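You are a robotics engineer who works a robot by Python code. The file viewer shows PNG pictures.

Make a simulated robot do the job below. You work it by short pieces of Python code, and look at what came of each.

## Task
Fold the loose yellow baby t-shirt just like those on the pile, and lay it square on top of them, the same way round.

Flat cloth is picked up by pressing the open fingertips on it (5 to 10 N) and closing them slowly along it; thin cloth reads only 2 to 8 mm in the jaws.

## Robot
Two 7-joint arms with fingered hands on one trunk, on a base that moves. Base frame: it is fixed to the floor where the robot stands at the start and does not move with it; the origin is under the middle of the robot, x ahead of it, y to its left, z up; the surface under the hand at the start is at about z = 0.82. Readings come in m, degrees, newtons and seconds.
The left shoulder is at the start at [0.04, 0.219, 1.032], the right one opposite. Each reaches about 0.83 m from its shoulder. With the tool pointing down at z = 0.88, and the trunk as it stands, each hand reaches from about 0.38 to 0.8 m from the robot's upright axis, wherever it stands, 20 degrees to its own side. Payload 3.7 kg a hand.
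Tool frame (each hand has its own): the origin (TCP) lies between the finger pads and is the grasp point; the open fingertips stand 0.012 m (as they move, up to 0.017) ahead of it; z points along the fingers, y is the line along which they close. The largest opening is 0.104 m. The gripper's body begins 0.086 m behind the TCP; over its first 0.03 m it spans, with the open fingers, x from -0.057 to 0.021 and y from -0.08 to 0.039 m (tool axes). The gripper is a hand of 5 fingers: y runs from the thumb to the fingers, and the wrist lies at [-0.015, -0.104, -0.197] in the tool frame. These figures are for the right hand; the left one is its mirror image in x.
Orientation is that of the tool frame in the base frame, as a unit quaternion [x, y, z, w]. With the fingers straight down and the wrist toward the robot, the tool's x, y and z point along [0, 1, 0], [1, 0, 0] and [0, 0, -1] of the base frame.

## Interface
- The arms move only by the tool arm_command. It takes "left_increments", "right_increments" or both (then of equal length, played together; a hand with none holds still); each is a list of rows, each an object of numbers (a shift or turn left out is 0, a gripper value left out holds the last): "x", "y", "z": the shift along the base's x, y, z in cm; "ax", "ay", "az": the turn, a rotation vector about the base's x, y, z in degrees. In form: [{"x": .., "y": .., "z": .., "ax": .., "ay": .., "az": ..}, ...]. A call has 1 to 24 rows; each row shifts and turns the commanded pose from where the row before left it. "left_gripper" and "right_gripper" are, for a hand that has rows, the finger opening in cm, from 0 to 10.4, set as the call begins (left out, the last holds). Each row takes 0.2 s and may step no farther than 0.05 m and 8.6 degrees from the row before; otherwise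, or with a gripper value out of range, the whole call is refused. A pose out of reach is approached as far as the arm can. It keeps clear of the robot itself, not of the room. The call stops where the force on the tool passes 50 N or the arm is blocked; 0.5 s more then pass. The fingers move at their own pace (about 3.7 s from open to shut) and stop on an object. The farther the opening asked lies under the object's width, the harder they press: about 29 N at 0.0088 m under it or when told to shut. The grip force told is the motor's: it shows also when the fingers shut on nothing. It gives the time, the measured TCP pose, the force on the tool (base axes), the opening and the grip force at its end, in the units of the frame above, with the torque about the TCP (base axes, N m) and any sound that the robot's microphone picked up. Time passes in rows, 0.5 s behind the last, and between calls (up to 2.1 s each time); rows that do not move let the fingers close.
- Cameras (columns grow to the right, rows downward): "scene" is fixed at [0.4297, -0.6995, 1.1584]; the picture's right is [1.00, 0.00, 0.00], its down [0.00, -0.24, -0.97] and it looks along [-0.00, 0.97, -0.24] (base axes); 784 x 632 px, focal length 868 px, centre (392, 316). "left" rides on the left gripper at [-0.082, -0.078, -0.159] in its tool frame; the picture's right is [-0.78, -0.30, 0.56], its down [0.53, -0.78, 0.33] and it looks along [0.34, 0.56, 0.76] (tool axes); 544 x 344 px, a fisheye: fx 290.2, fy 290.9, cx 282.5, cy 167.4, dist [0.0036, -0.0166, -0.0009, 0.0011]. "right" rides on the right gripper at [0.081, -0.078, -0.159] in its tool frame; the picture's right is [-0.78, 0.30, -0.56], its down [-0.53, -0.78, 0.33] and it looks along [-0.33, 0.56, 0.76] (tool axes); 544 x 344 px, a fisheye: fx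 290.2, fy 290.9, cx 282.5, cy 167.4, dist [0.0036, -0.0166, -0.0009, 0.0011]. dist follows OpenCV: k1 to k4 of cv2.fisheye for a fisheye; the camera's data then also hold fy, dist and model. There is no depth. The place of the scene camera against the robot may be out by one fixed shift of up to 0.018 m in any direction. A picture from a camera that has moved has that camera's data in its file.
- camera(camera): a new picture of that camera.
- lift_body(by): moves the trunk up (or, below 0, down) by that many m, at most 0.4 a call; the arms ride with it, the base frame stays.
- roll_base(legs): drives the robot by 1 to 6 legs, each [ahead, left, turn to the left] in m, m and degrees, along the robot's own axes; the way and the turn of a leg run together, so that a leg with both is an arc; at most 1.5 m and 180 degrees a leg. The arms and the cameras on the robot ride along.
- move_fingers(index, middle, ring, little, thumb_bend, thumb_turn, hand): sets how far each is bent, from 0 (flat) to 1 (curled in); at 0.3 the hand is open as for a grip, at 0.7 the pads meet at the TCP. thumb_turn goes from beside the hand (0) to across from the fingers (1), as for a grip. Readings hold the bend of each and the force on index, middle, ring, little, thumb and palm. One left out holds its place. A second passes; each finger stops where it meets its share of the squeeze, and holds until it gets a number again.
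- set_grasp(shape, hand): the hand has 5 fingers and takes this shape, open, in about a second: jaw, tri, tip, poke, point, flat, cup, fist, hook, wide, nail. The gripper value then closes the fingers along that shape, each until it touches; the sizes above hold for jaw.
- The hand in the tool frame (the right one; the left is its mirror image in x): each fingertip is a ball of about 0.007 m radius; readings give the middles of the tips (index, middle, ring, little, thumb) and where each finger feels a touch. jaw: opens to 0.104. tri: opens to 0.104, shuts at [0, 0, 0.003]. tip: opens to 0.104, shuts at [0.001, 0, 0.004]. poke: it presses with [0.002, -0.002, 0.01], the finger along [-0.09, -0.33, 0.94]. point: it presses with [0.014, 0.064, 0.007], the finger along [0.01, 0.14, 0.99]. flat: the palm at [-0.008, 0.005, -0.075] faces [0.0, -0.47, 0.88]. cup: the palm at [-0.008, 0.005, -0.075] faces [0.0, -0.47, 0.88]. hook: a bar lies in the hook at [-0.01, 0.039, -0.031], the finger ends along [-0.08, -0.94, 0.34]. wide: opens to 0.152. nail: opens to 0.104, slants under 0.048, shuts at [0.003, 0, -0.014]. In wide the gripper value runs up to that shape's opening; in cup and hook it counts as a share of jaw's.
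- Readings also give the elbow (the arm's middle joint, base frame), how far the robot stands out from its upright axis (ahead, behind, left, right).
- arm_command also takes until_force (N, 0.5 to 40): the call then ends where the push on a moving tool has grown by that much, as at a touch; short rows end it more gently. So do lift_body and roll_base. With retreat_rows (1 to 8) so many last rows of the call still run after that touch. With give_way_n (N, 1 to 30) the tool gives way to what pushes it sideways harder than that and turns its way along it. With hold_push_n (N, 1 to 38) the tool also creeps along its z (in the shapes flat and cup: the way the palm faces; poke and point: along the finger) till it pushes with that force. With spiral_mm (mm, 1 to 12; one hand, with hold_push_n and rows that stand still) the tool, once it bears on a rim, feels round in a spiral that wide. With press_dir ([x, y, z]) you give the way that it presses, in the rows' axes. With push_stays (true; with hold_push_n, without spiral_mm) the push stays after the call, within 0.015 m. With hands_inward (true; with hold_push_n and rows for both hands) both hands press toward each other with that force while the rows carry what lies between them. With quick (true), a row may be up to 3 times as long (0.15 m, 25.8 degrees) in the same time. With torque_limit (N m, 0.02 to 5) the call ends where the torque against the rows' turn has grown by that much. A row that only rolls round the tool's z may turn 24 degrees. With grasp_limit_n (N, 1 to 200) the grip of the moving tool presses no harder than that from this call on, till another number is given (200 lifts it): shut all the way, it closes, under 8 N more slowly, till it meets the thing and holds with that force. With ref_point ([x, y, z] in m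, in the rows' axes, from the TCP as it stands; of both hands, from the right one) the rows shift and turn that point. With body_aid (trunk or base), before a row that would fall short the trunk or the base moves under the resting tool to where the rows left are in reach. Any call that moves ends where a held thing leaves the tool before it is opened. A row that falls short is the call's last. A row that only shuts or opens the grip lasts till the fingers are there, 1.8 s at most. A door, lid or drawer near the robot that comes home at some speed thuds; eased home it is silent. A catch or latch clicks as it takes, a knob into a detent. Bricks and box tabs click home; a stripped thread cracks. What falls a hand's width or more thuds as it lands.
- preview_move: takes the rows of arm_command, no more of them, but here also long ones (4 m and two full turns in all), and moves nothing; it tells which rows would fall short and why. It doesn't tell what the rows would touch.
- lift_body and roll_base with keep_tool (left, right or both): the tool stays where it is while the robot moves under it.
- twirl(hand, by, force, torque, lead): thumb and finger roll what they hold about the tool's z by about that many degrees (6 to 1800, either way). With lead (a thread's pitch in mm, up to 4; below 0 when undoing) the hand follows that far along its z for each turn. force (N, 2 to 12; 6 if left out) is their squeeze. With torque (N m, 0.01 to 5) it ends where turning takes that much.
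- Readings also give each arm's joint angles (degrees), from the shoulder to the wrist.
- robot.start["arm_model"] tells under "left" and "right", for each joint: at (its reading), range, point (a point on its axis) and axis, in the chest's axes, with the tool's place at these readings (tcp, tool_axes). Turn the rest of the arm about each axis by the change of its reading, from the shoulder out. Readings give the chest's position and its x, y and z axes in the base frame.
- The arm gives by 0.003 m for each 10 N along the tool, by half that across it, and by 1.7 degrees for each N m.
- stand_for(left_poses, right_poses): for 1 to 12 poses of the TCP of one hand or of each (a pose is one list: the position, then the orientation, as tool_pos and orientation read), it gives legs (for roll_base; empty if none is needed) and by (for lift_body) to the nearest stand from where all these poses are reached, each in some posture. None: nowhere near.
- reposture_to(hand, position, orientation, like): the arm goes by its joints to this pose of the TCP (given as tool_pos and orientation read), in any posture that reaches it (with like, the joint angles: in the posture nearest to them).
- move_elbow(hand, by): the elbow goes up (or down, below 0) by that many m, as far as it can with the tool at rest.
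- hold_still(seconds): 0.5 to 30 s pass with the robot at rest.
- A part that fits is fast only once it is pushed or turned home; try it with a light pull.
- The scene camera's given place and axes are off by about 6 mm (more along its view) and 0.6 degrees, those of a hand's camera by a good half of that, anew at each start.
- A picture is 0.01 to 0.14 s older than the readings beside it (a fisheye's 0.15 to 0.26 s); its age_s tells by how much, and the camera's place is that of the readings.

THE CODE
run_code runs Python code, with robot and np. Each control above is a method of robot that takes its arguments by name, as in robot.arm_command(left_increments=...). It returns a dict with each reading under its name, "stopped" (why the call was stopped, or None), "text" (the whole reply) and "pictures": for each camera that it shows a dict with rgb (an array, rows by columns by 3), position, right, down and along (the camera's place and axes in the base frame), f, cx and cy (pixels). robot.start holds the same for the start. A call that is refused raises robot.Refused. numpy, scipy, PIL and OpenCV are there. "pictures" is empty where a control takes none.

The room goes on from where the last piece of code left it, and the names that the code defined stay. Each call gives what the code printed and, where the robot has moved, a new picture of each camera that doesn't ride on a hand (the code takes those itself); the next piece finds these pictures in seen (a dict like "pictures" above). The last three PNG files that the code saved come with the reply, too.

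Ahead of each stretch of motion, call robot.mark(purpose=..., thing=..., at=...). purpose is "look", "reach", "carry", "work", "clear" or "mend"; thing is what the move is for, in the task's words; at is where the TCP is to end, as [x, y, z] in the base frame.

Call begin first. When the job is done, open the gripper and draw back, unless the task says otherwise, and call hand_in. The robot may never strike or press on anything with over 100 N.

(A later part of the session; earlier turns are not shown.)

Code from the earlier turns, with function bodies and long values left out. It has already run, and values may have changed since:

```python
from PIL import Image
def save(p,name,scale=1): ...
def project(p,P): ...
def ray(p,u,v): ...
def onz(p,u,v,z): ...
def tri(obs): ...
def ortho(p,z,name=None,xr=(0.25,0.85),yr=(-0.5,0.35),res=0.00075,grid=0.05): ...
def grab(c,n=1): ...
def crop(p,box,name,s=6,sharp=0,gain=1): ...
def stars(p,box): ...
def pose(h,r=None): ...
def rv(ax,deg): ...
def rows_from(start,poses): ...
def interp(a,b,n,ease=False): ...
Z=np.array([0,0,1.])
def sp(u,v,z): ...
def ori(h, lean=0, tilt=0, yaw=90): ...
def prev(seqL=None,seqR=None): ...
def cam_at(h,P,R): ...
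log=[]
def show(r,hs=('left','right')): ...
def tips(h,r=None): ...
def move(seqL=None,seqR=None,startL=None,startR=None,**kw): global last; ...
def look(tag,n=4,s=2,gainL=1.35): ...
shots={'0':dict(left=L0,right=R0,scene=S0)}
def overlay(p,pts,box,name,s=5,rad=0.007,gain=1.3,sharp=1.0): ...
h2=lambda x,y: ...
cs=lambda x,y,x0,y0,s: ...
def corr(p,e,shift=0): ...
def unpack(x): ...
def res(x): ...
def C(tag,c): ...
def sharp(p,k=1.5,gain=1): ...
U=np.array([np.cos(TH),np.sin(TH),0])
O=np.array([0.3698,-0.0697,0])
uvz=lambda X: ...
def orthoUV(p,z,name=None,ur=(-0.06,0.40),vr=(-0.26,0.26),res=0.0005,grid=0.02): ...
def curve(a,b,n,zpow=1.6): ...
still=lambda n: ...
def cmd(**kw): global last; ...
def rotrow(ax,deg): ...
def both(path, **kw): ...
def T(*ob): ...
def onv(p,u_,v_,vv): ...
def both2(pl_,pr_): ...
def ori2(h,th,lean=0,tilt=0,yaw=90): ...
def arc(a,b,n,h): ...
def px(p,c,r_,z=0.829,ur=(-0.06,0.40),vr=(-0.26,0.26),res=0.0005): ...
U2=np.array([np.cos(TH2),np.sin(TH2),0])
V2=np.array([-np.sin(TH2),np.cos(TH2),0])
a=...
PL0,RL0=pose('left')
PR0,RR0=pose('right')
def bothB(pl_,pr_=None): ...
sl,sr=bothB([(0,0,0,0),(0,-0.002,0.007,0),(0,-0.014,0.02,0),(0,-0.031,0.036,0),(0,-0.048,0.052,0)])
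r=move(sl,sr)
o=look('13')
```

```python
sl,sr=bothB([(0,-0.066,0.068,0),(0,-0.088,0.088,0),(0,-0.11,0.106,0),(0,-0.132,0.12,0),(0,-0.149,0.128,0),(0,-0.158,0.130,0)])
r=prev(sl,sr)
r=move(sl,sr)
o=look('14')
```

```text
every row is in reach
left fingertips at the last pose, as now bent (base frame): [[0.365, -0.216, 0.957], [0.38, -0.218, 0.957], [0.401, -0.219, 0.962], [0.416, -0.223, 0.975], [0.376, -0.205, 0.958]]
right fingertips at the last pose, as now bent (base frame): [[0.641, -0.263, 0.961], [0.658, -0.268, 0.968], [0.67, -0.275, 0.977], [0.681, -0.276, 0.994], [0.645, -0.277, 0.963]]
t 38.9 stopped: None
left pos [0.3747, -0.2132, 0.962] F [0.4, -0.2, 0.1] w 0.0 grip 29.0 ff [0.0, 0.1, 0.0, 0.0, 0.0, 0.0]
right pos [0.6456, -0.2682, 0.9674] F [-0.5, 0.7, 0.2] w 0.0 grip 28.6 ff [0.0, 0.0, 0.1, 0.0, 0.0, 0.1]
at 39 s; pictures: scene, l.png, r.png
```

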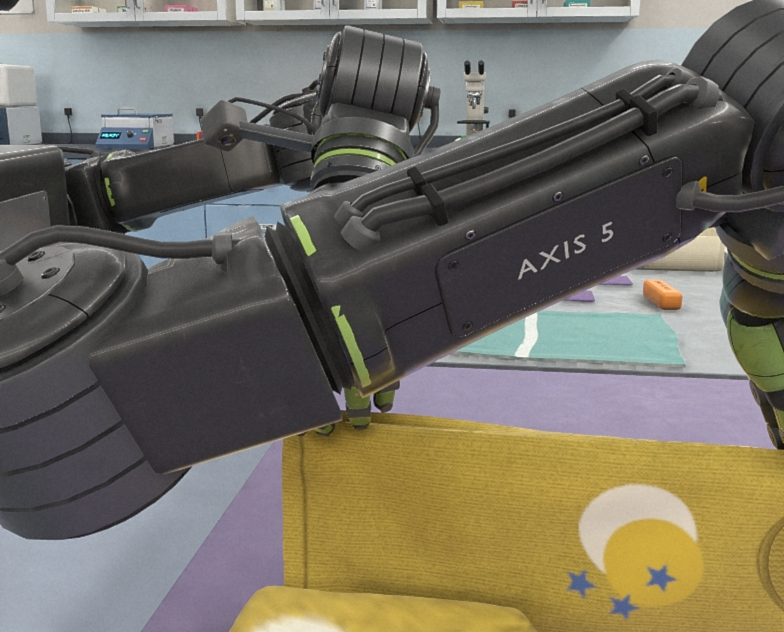

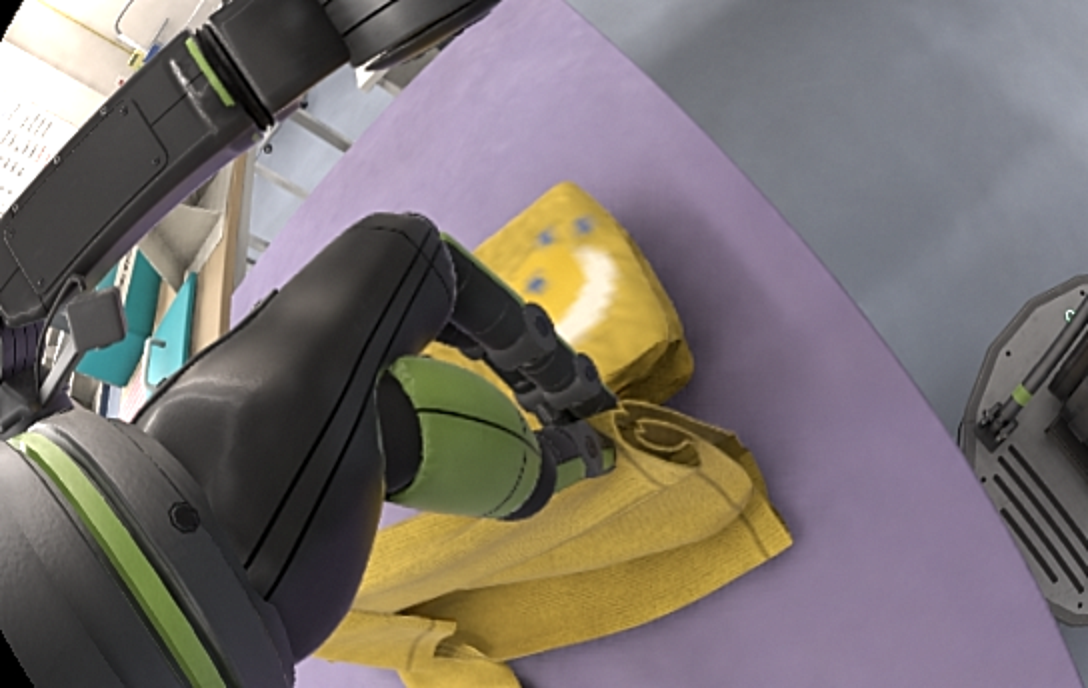

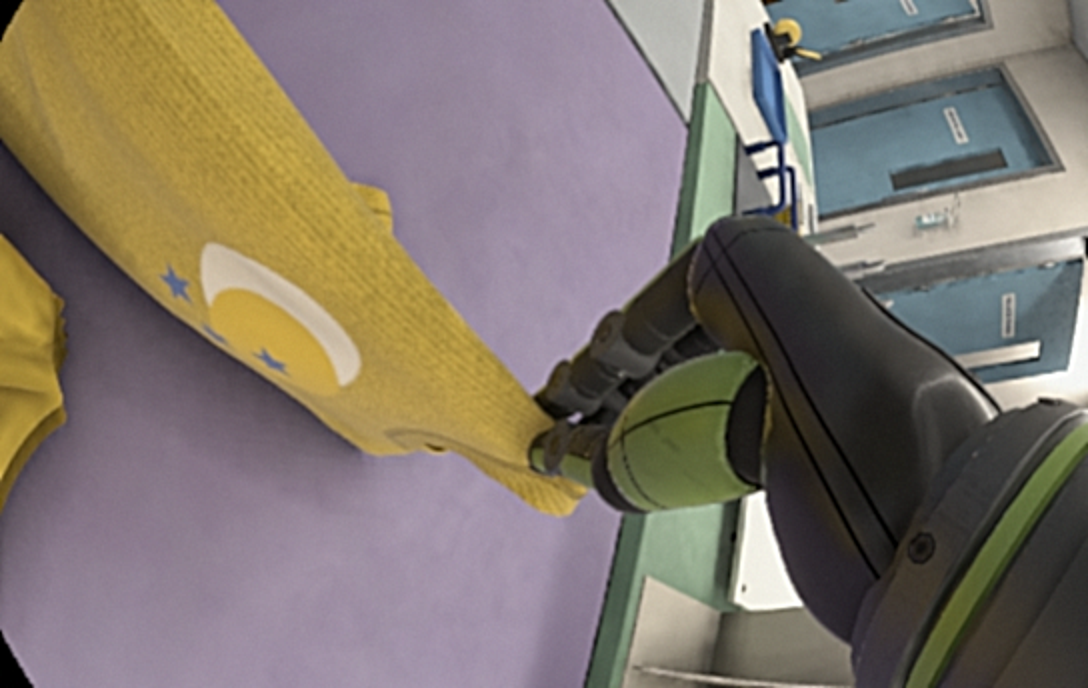

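```python
Lc,Rc,Sc=C('14','left'),C('14','right'),C('14','scene')
Lc['rgb']=grab('left',10)['rgb']
crop(Lc,(140,180,410,344),'a.png',6,0.8,1.5)
crop(Lc,(290,180,410,300),'b.png',9,0.8,1.5)
print('first flap corner',uvz(onz(Lc,*h2(792,541),0.825)),'edge',uvz(onz(Lc,*h2(650,621),0.825)),'armpit',uvz(onz(Lc,*h2(503,662),0.825)))
print('sleeve seen by right',uvz(onz(Rc,*h2(386,191),0.826)),uvz(onz(Rc,*h2(386,191),0.84)))
print('far bottom',uvz(onz(Rc,*h2(375,455),0.828)))
print(uvz(pose('left')[0]),uvz(pose('right')[0]))
```

```text
first flap corner [ 0.0055 -0.0916  0.825 ] edge [ 0.0953 -0.0906  0.825 ] armpit [ 0.2043 -0.1051  0.825 ]
sleeve seen by right [ 0.2563 -0.0197  0.826 ] [ 0.2512 -0.0315  0.84  ]
far bottom [ 0.3188 -0.1577  0.828 ]
[ 0.0236 -0.1416  0.962 ] [ 0.2993 -0.1608  0.9674]
at 42 s; pictures: a.png, b.png
```

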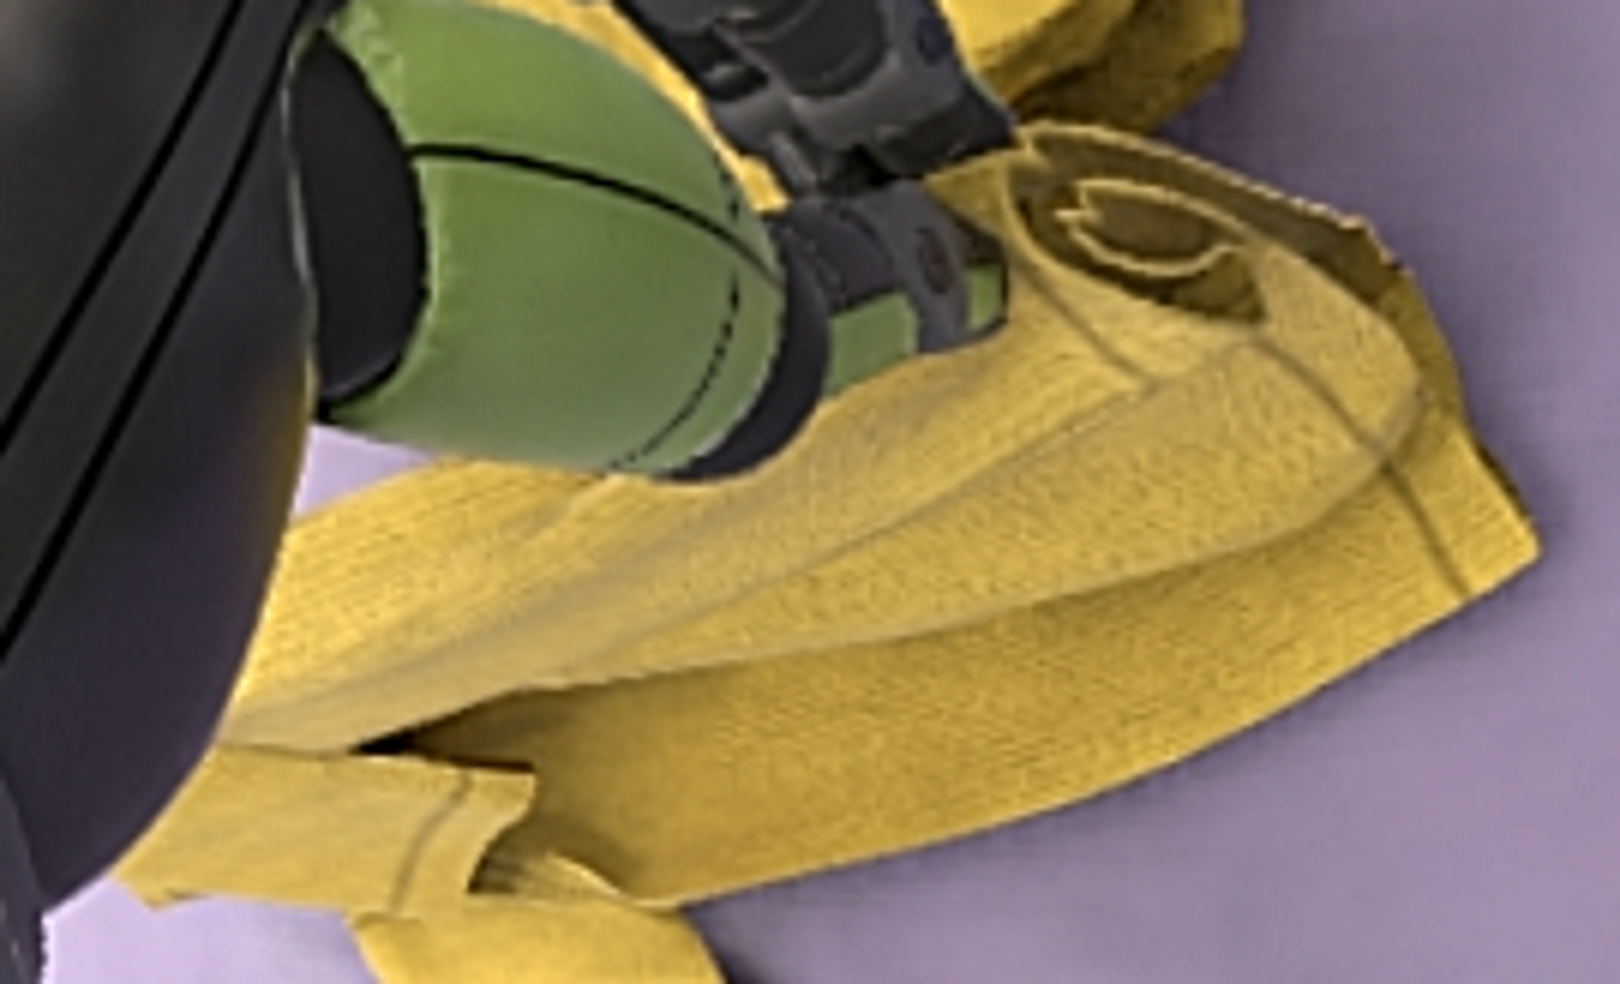

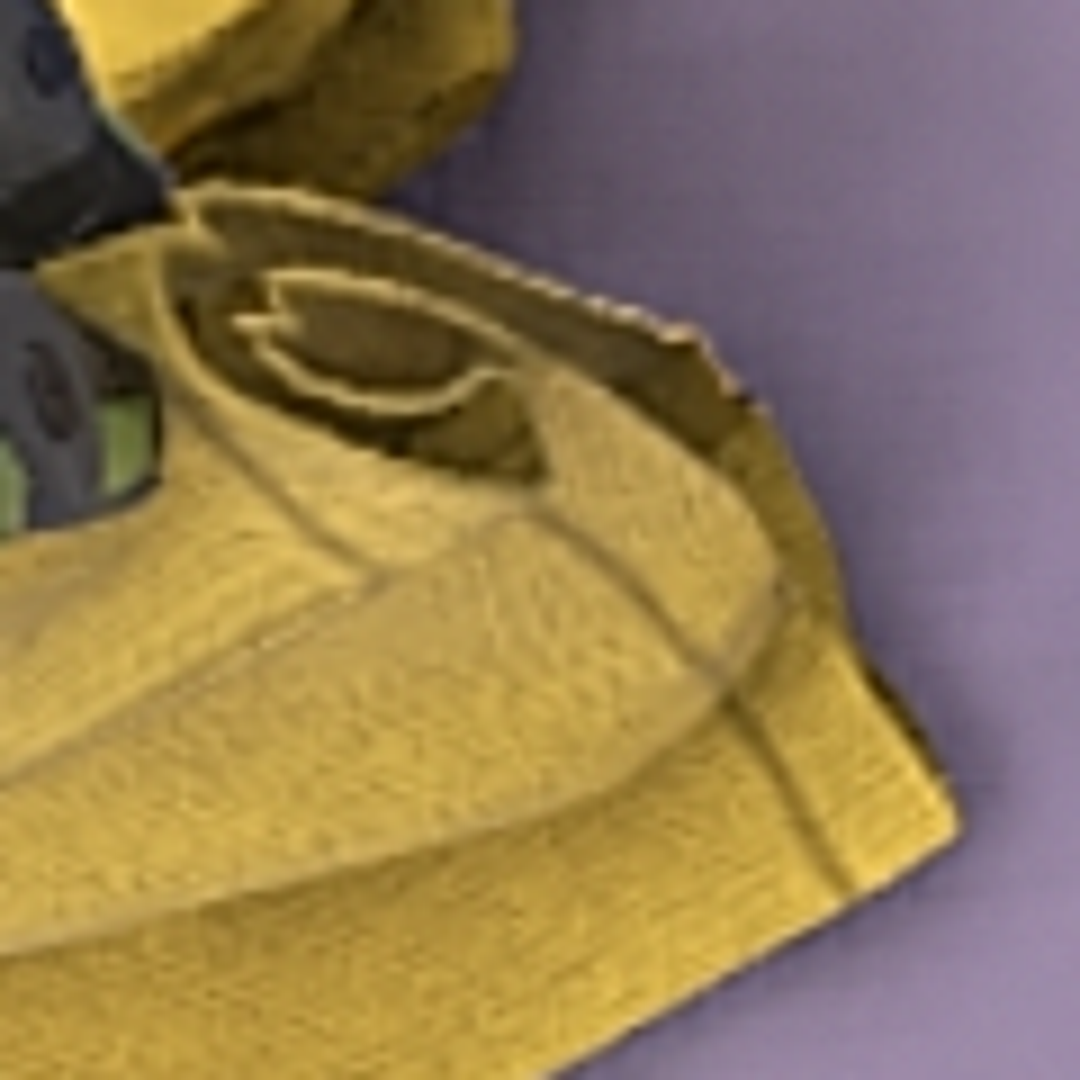

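```python
def onu(p,u_,v_,uu):
    d=ray(p,u_,v_);o_=p['position'];t=(uu-(o_-O)@U)/(d@U);return uvz(o_+t*d)
print('tip?',onu(Lc,165,330,0.255),'low',onu(Lc,140+530/6,180+775/6,0.188),'hem corner',onu(Lc,290+530/9,180+490/9,0.003))
print([ (l['left_elbow'],l['right_elbow']) for l in log[-3:]])
path=[(0,-0.159,0.121,1),(0,-0.153,0.111,2),(0,-0.137,0.106,3),(0,-0.117,0.103,4.5),(0,-0.098,0.098,6),(0,-0.082,0.091,7),(0,-0.069,0.084,8)]
path2=[(0,-0.056,0.071,9),(0,-0.046,0.055,10),(0,-0.037,0.040,11),(0,-0.023,0.028,12),(0,-0.009,0.017,12),(0,0.002,0.007,12)]
r=prev(*bothB(path+path2))
sl,sr=bothB(path)
robot.mark(purpose='work',thing='loose yellow t-shirt, fold the left side under',at=[float(x) for x in PR0+0.002*V2+0.007*Z])
r=move(sl,sr)
o=look('15')
crop(o['left'],(140,180,410,344),'a.png',6,0.8,1.5)
```

```text
tip? [ 0.255  -0.1269  0.9202] low [ 0.188  -0.1323  0.8704] hem corner [ 0.003  -0.1191  0.9266]
[([0.341, 0.3171, 1.008], [0.3349, -0.3329, 0.997]), ([0.3531, 0.274, 1.0339], [0.322, -0.3649, 1.017]), ([0.3451, 0.1708, 1.1091], [0.296, -0.4059, 1.051])]
every row is in reach
left fingertips at the last pose, as now bent (base frame): [[0.397, -0.06, 0.836], [0.412, -0.062, 0.836], [0.433, -0.062, 0.839], [0.448, -0.063, 0.853], [0.407, -0.049, 0.834]]
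right fingertips at the last pose, as now bent (base frame): [[0.674, -0.108, 0.838], [0.689, -0.11, 0.845], [0.703, -0.116, 0.855], [0.714, -0.114, 0.871], [0.677, -0.12, 0.843]]
t 45.9 stopped: None
left pos [0.3914, -0.1259, 0.9169] F [1.2, -0.5, -0.1] w 0.0 grip 28.7 ff [0.1, 0.0, 0.0, 0.0, 0.1, 0.1]
right pos [0.6634, -0.1805, 0.9228] F [-0.5, 0.0, 0.0] w 0.0 grip 29.3 ff [0.1, 0.0, 0.0, 0.0, 0.1, 0.0]
at 46 s; pictures: scene, l.png, r.png, a.png
```

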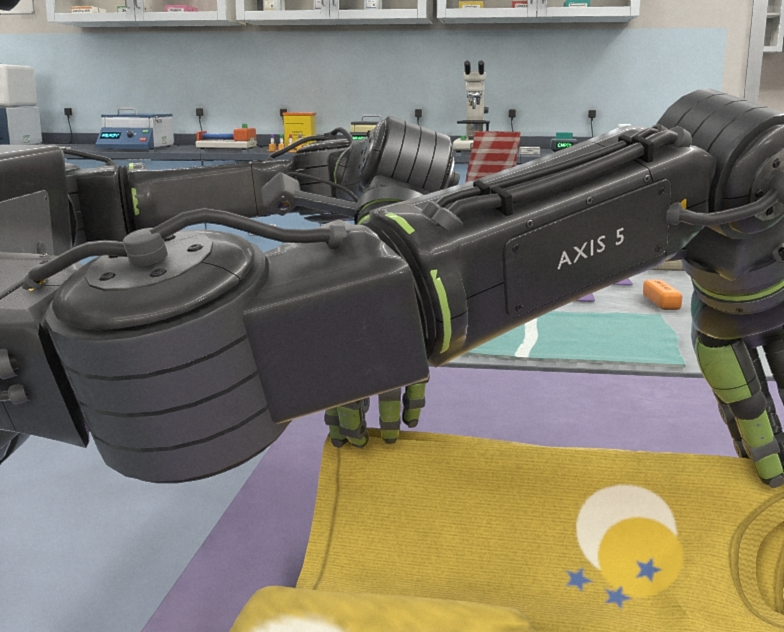

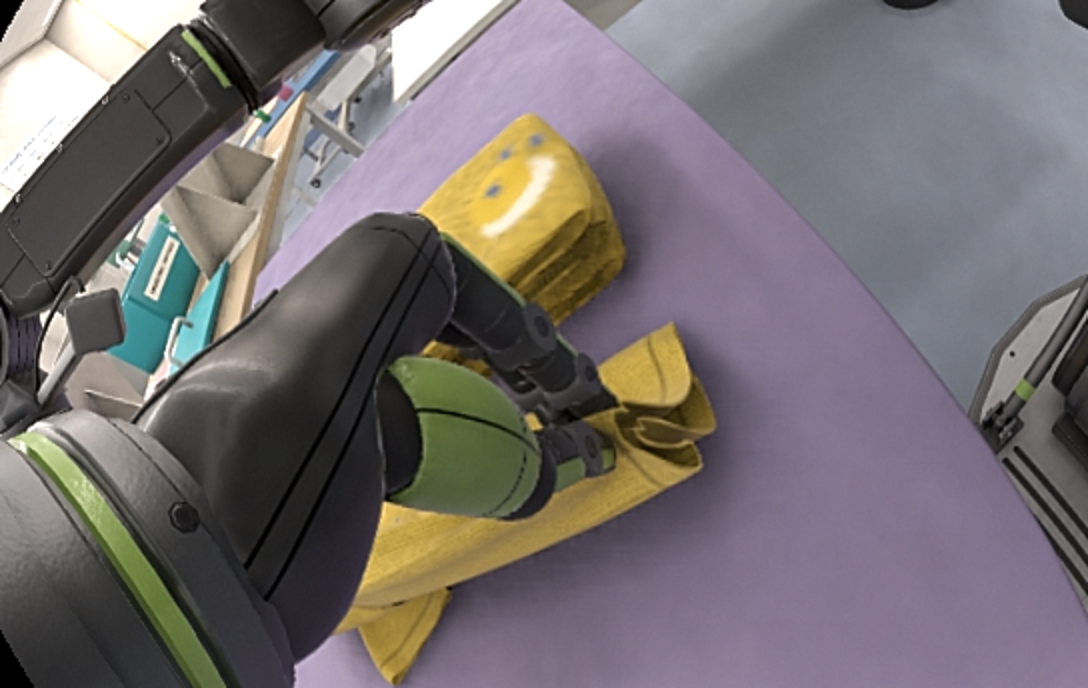

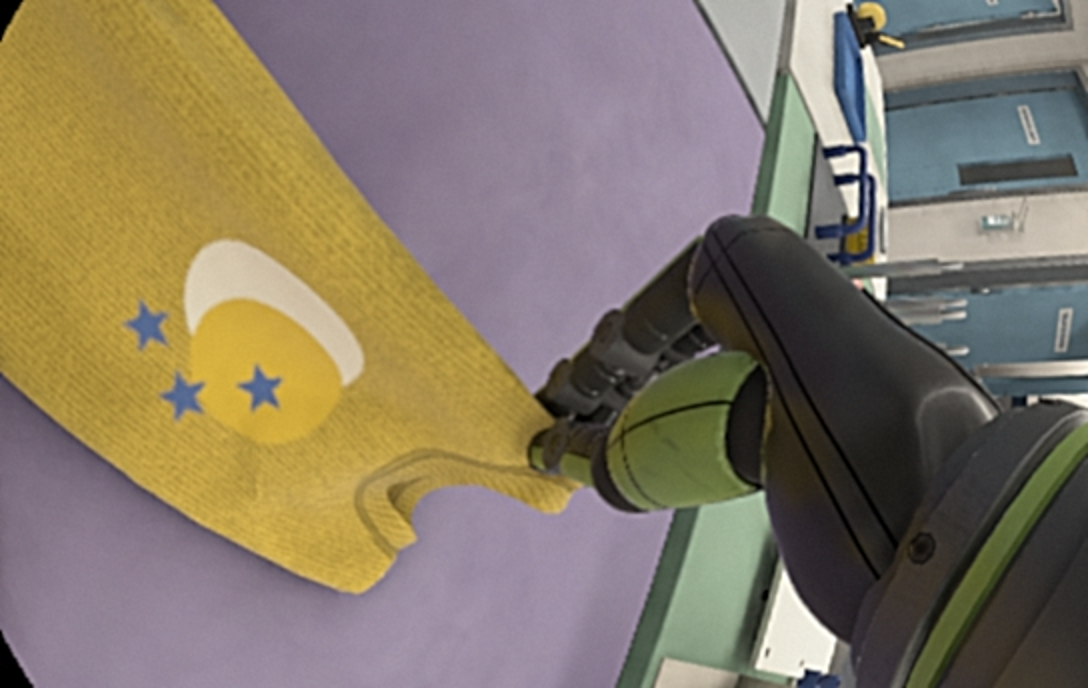

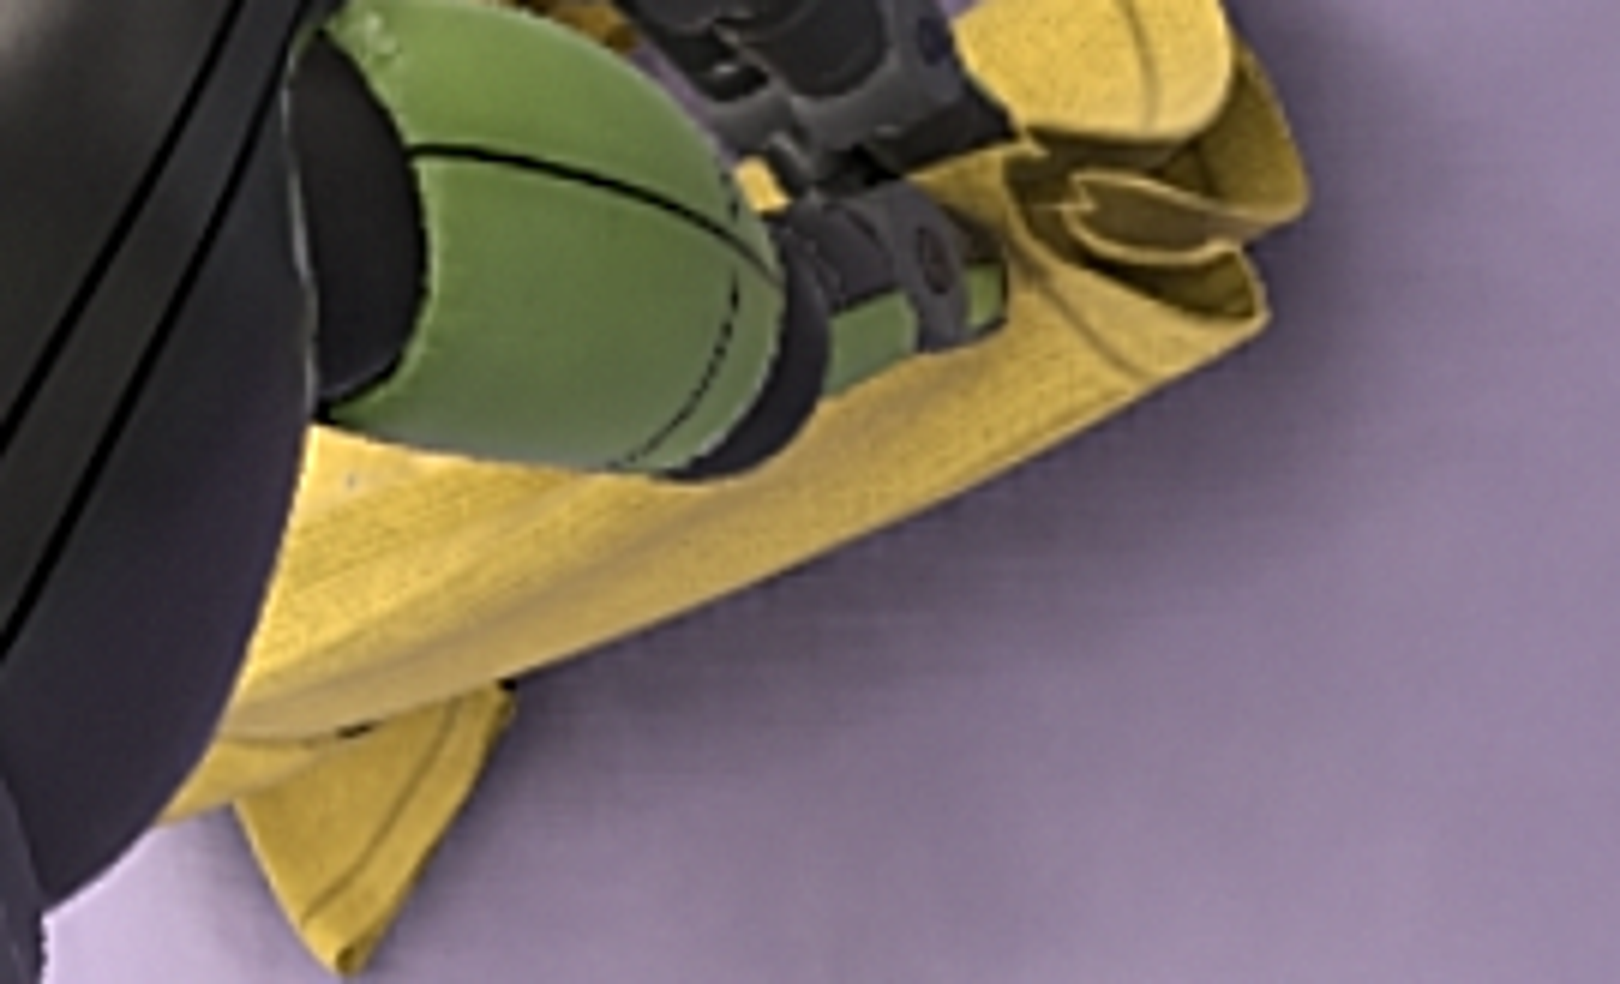

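```python
Lc,Rc,Sc=C('15','left'),C('15','right'),C('15','scene')
f=lambda x,y:(140+x/6,180+y/6)
print('tip',uvz(onz(Lc,*f(345,972),0.826)),'cuff',uvz(onz(Lc,*f(512,700),0.826)),'top edge',uvz(onz(Lc,*f(235,805),0.826)))
print('flap edge',onu(Lc,*f(1265,322),0.005),'armpit',onu(Lc,*f(355,735),0.2))
print('first fold hem',onu(Lc,*h2(673,322),0.003),'first flap corner',uvz(onz(Lc,*f(1305,205),0.824)))
print('far corner',uvz(onz(Rc,*h2(360,593),0.832)),uvz(onz(Rc,*h2(100,460),0.832)))
print(uvz(pose('left')[0]),uvz(pose('right')[0]))
```

```text
tip [ 0.2548 -0.0313  0.826 ] cuff [ 0.1889 -0.0714  0.826 ] top edge [ 0.2863 -0.08    0.826 ]
flap edge [ 0.005  -0.0331  0.8829] armpit [ 0.2    -0.0632  0.8582]
first fold hem [ 0.003  -0.1567  0.8071] first flap corner [ 0.007 -0.075  0.824]
far corner [ 0.3174 -0.1542  0.832 ] [ 0.1942 -0.1521  0.832 ]
[ 0.0288 -0.0529  0.9169] [ 0.3056 -0.0715  0.9228]
at 46 s; pictures: none, as the robot has not moved
```

```python
plA=[(0,-0.065,0.073,14),(0,-0.060,0.060,21),(0,-0.055,0.047,28),(0,-0.051,0.037,34)]
prA=[(0,-0.061,0.074,10),(0,-0.053,0.062,12),(0,-0.046,0.050,14),(0,-0.040,0.040,15)]
plB=[(0,-0.042,0.028,35),(0,-0.027,0.022,35),(0,-0.011,0.015,35),(0,0.005,0.009,35)]
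prB=[(0,-0.031,0.030,16),(0,-0.020,0.022,17),(0,-0.008,0.014,18),(0,0.003,0.007,18)]
r=prev(*bothB(plA+plB,prA+prB))
if 'every row' in r['text']:
    r=move(*bothB(plA,prA)); print(r['left_elbow'],r['right_elbow'])
    o=look('16')
    crop(o['left'],(140,150,410,344),'a.png',5,0.8,1.5)
```

```text
every row is in reach
left fingertips at the last pose, as now bent (base frame): [[0.398, -0.058, 0.841], [0.413, -0.06, 0.84], [0.434, -0.059, 0.841], [0.45, -0.055, 0.853], [0.408, -0.049, 0.834]]
right fingertips at the last pose, as now bent (base frame): [[0.673, -0.108, 0.837], [0.689, -0.11, 0.844], [0.703, -0.115, 0.854], [0.715, -0.111, 0.87], [0.677, -0.12, 0.844]]
t 50.5 stopped: None
left pos [0.395, -0.1088, 0.8696] F [1.0, -0.1, 0.3] w 0.0 grip 28.3 ff [0.0, 0.1, 0.1, 0.0, 0.1, 0.0]
right pos [0.669, -0.1527, 0.8787] F [-0.6, -0.1, 0.1] w 0.0 grip 28.6 ff [0.1, 0.0, 0.1, 0.0, 0.1, 0.0]
[0.3161, 0.3421, 0.935] [0.3401, -0.323, 1.04]
at 51 s; pictures: scene, l.png, r.png, a.png
```

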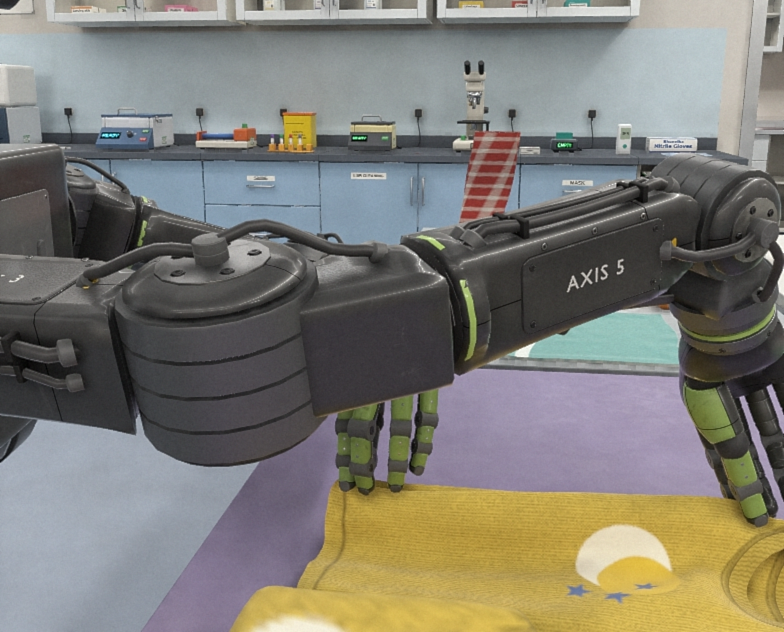

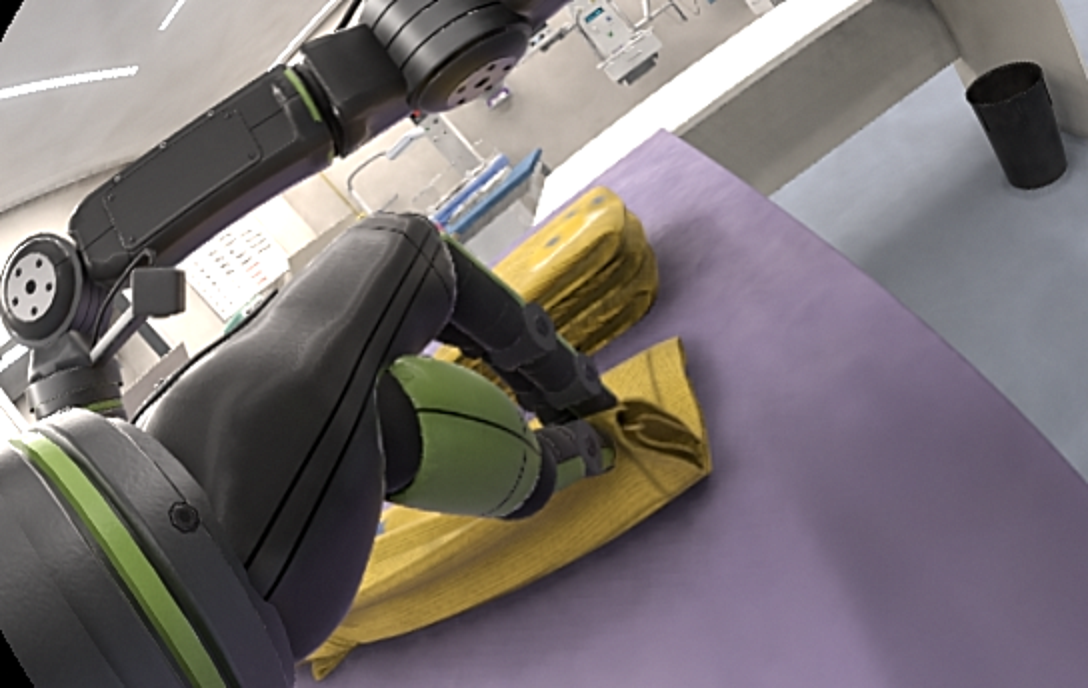

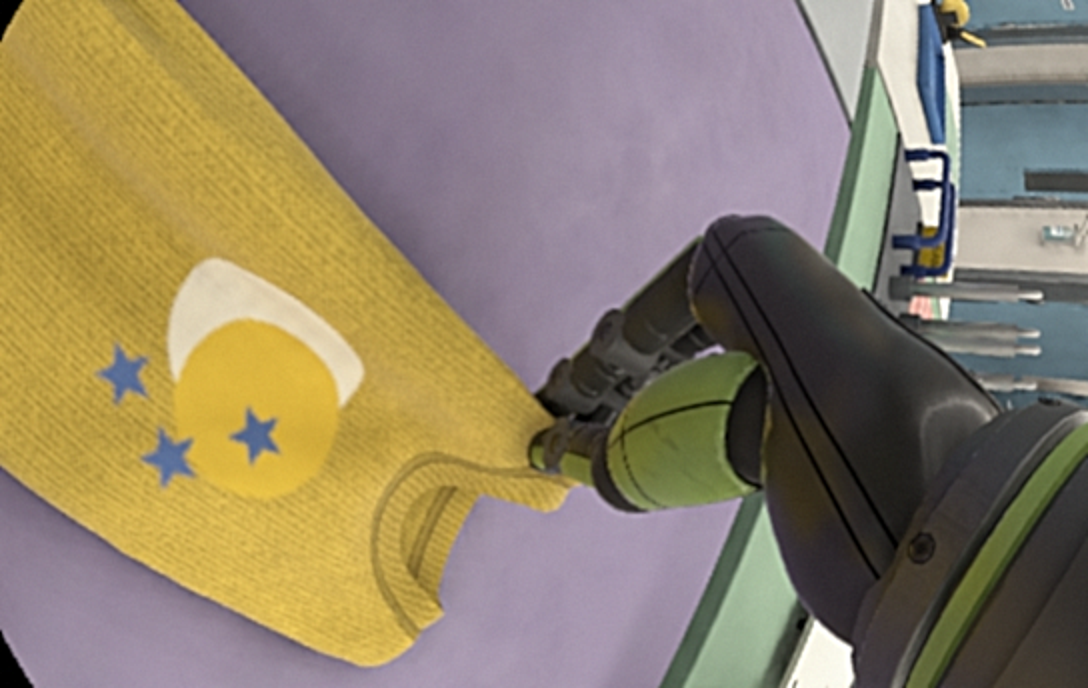

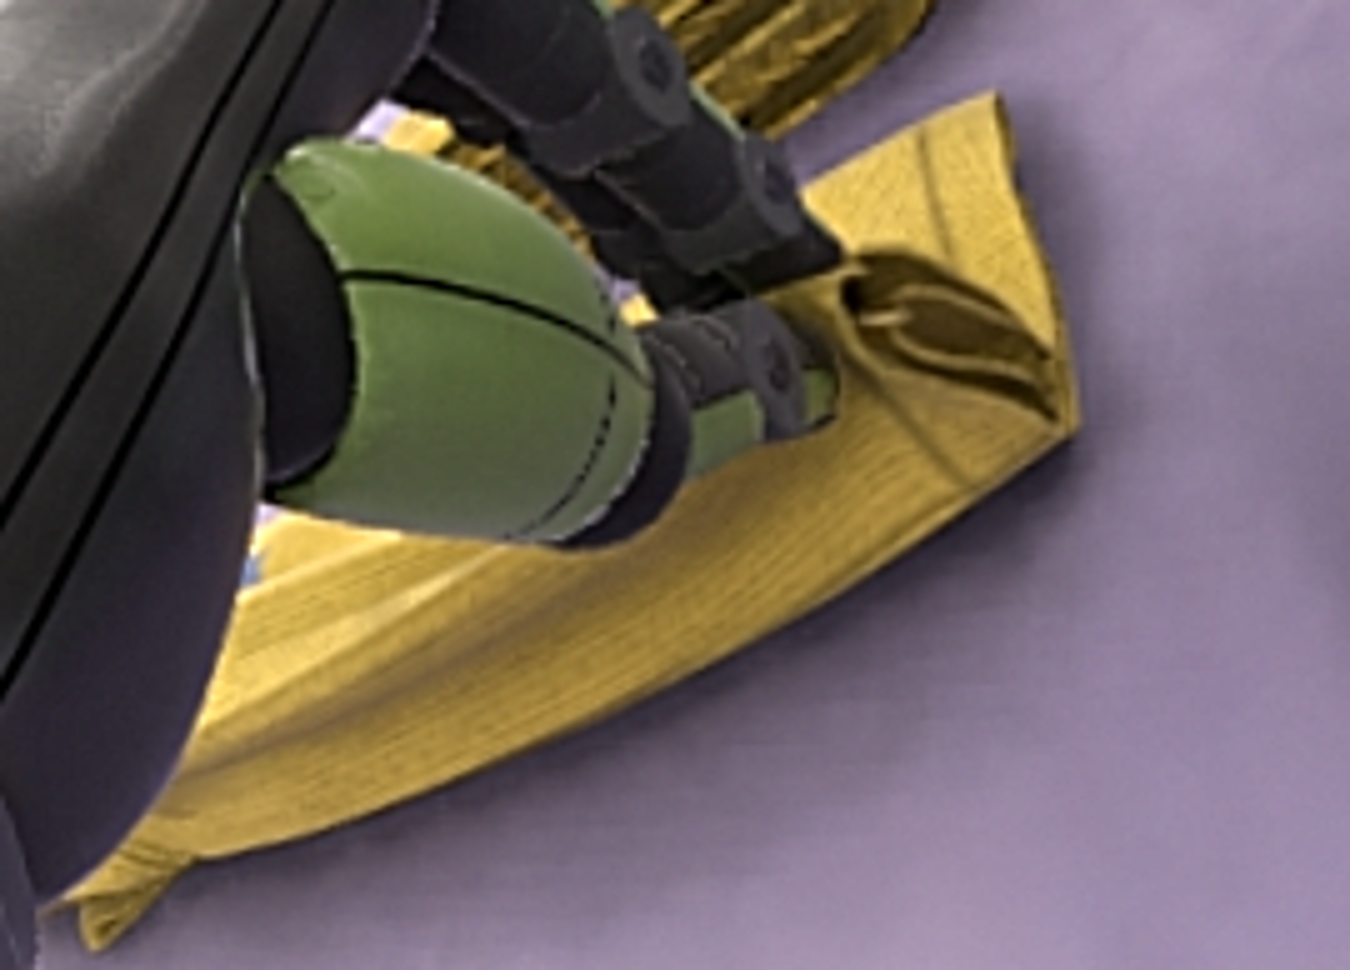

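```python
Lc,Rc,Sc=C('16','left'),C('16','right'),C('16','scene')
f=lambda x,y:(140+x/5,150+y/5)
print('corner',onu(Lc,*f(1065,425),0.005),onu(Lc,*f(1075,432),0.005),uvz(onz(Lc,*f(1075,432),0.826)))
for q in[(900,535),(700,665),(500,768),(300,838),(200,860),(100,950)]: print(q,uvz(onz(Lc,*f(*q),0.826)),uvz(onz(Lc,*f(*q),0.835)))
print('first fold hem',T((Lc,*f(998,92)),(C('15','left'),*h2(673,322))))
print(uvz(pose('left')[0]),uvz(pose('right')[0]))
```

```text
corner [ 0.005  -0.0335  0.8276] [ 0.005  -0.0351  0.8242] [ 0.0044 -0.0329  0.826 ]
(900, 535) [ 0.0349 -0.0332  0.826 ] [ 0.0298 -0.0222  0.835 ]
(700, 665) [ 0.073  -0.0289  0.826 ] [ 0.0653 -0.0183  0.835 ]
(500, 768) [ 0.1167 -0.0281  0.826 ] [ 0.106  -0.0175  0.835 ]
(300, 838) [ 0.1728 -0.0337  0.826 ] [ 0.1582 -0.0227  0.835 ]
(200, 860) [ 0.2095 -0.0403  0.826 ] [ 0.1924 -0.0288  0.835 ]
(100, 950) [ 0.2422 -0.0245  0.826 ] [ 0.2228 -0.0142  0.835 ]
first fold hem (array([-1.000e-04, -1.449e-01,  8.216e-01]), [[-0.3, 0.3], [0.2, -0.3]])
[ 0.0301 -0.0355  0.8696] [ 0.3075 -0.0432  0.8787]
at 51 s; pictures: none, as the robot has not moved
```

```python
plB=[(0,-0.044,0.028,33),(0,-0.030,0.022,32),(0,-0.014,0.016,30),(0,0.001,0.009,28)]
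prB=[(0,-0.032,0.030,16),(0,-0.021,0.022,17),(0,-0.009,0.014,18),(0,0.002,0.007,18)]
r=move(*bothB(plB,prB)); print(r['left_elbow'],r['right_elbow'])
o=look('17')
crop(o['left'],(140,100,410,344),'a.png',5,0.8,1.5)
```

```text
t 54.8 stopped: None
left pos [0.4069, -0.0565, 0.8422] F [0.8, -0.5, 0.1] w 0.0 grip 28.5 ff [0.1, 0.0, 0.0, 0.0, 0.1, 0.1]
right pos [0.6781, -0.1118, 0.8449] F [-0.8, -0.1, 0.2] w 0.0 grip 28.4 ff [0.0, 0.0, 0.1, 0.1, 0.0, 0.0]
[0.3031, 0.3709, 0.9379] [0.3519, -0.281, 1.029]
at 55 s; pictures: scene, l.png, r.png, a.png
```

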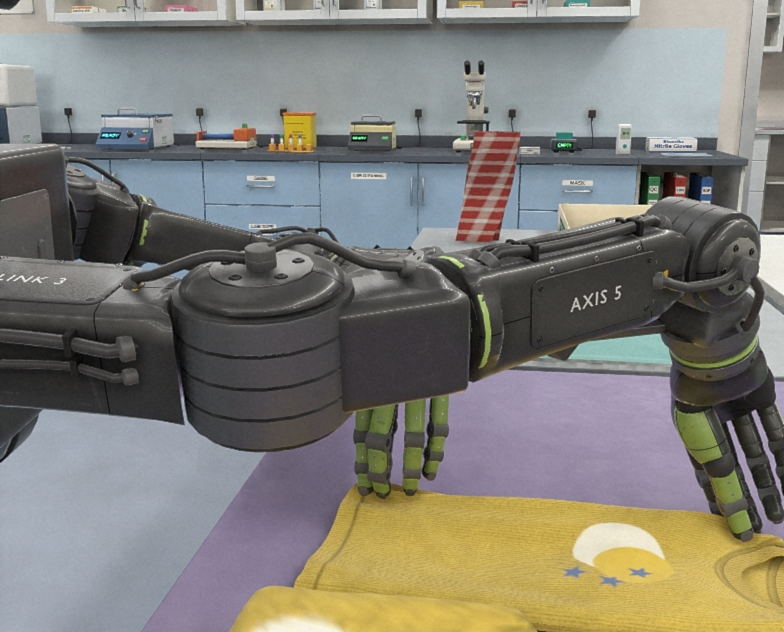

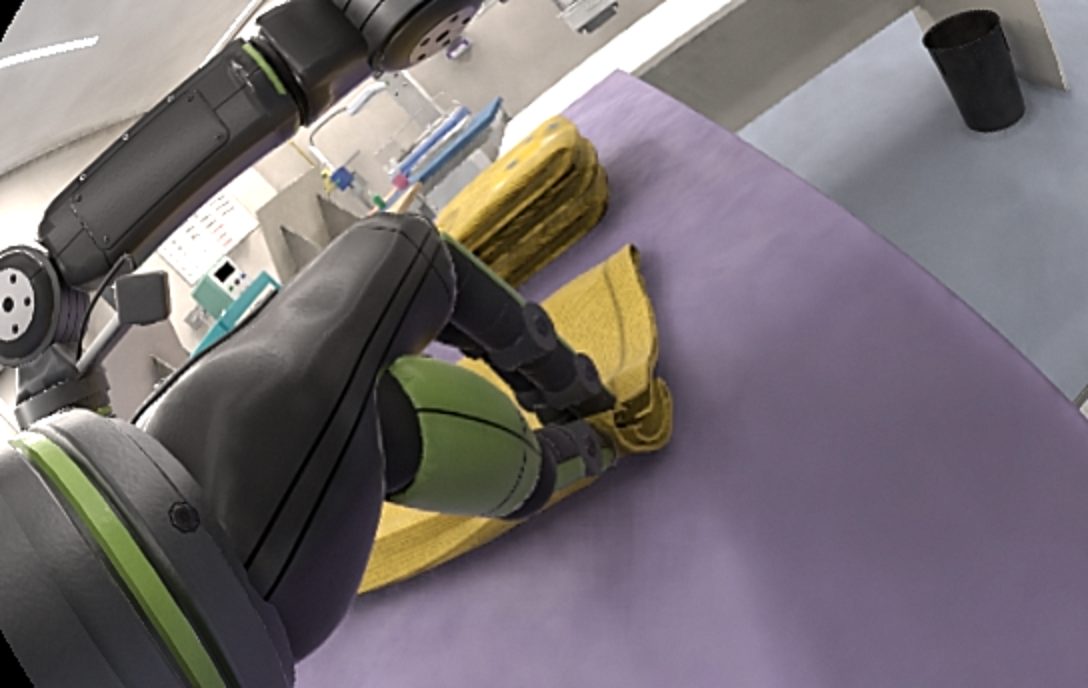

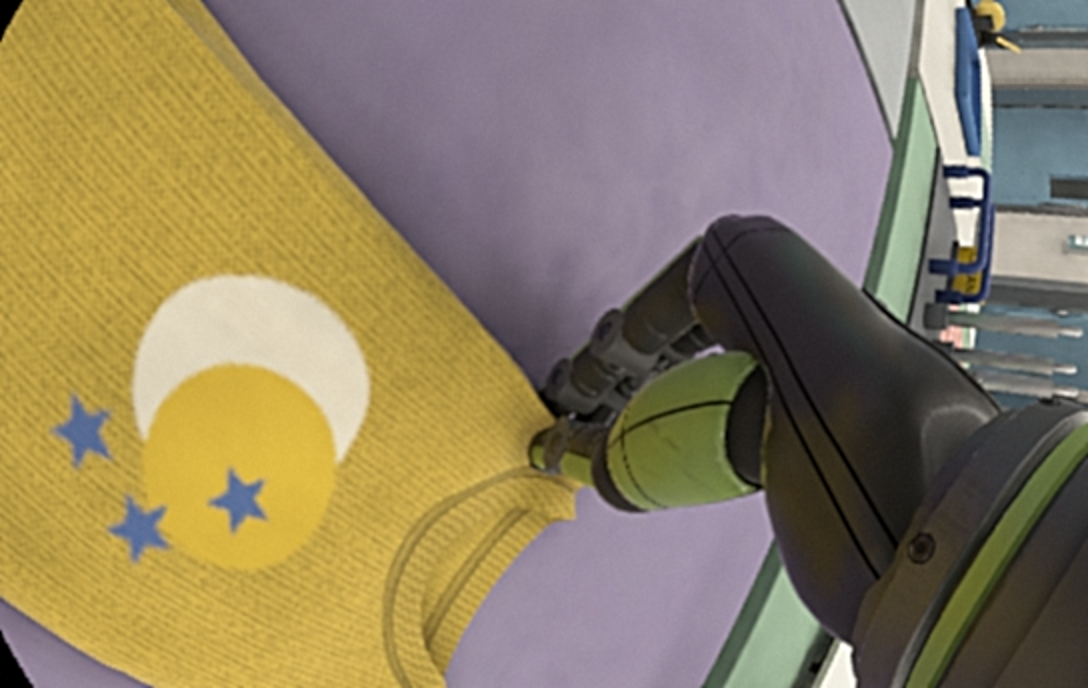

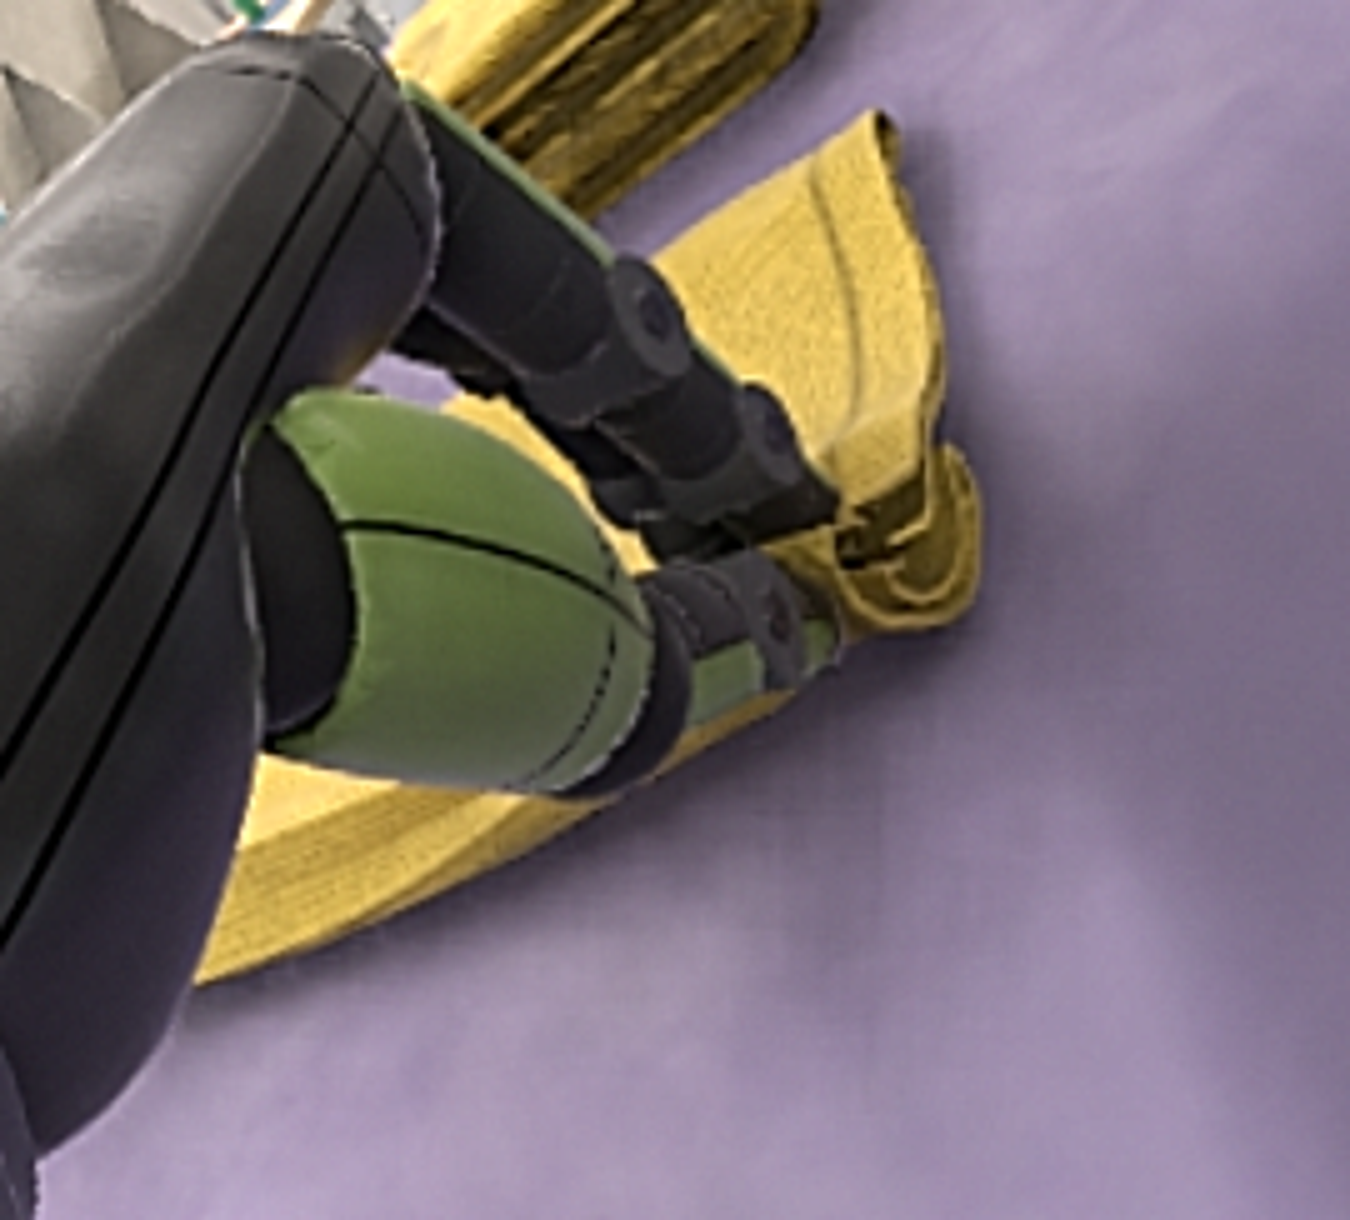

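```python
PL,RL=pose('left');PR,RR=pose('right')
robot.mark(purpose='clear',thing='loose yellow t-shirt, left fold',at=[float(x) for x in PR+0.07*Z])
st=[(0.001,0.001,0),(0.003,0.002,0),(0.005,0.003,0),(0.007,0.006,0),(0.010,0.015,0),(0.011,0.032,0.1),(0.009,0.052,0.3),(0.004,0.070,0.5)]
sl=[(PL+a*V2+c*Z,rv(U2,14*k/0.5)*RL) for a,c,k in st]
sr=[(PR+0.7*a*V2+c*Z,rv(U2,12*k/0.5)*RR) for a,c,k in st]
r=move(sl,sr,left_gripper=2.0,right_gripper=2.0)
o=look('18')
```

```text
t 57.4 stopped: None
left pos [0.4075, -0.0539, 0.9121] F [0.1, 0.3, 0.0] w 0.0204 grip 0.1 ff [0.0, 0.0, 0.0, 0.0, 0.0, 0.1]
right pos [0.6788, -0.11, 0.9149] F [-0.4, 0.2, 0.2] w 0.0212 grip 0.1 ff [0.1, 0.0, 0.0, 0.0, 0.0, 0.1]
at 57 s; pictures: scene, l.png, r.png
```

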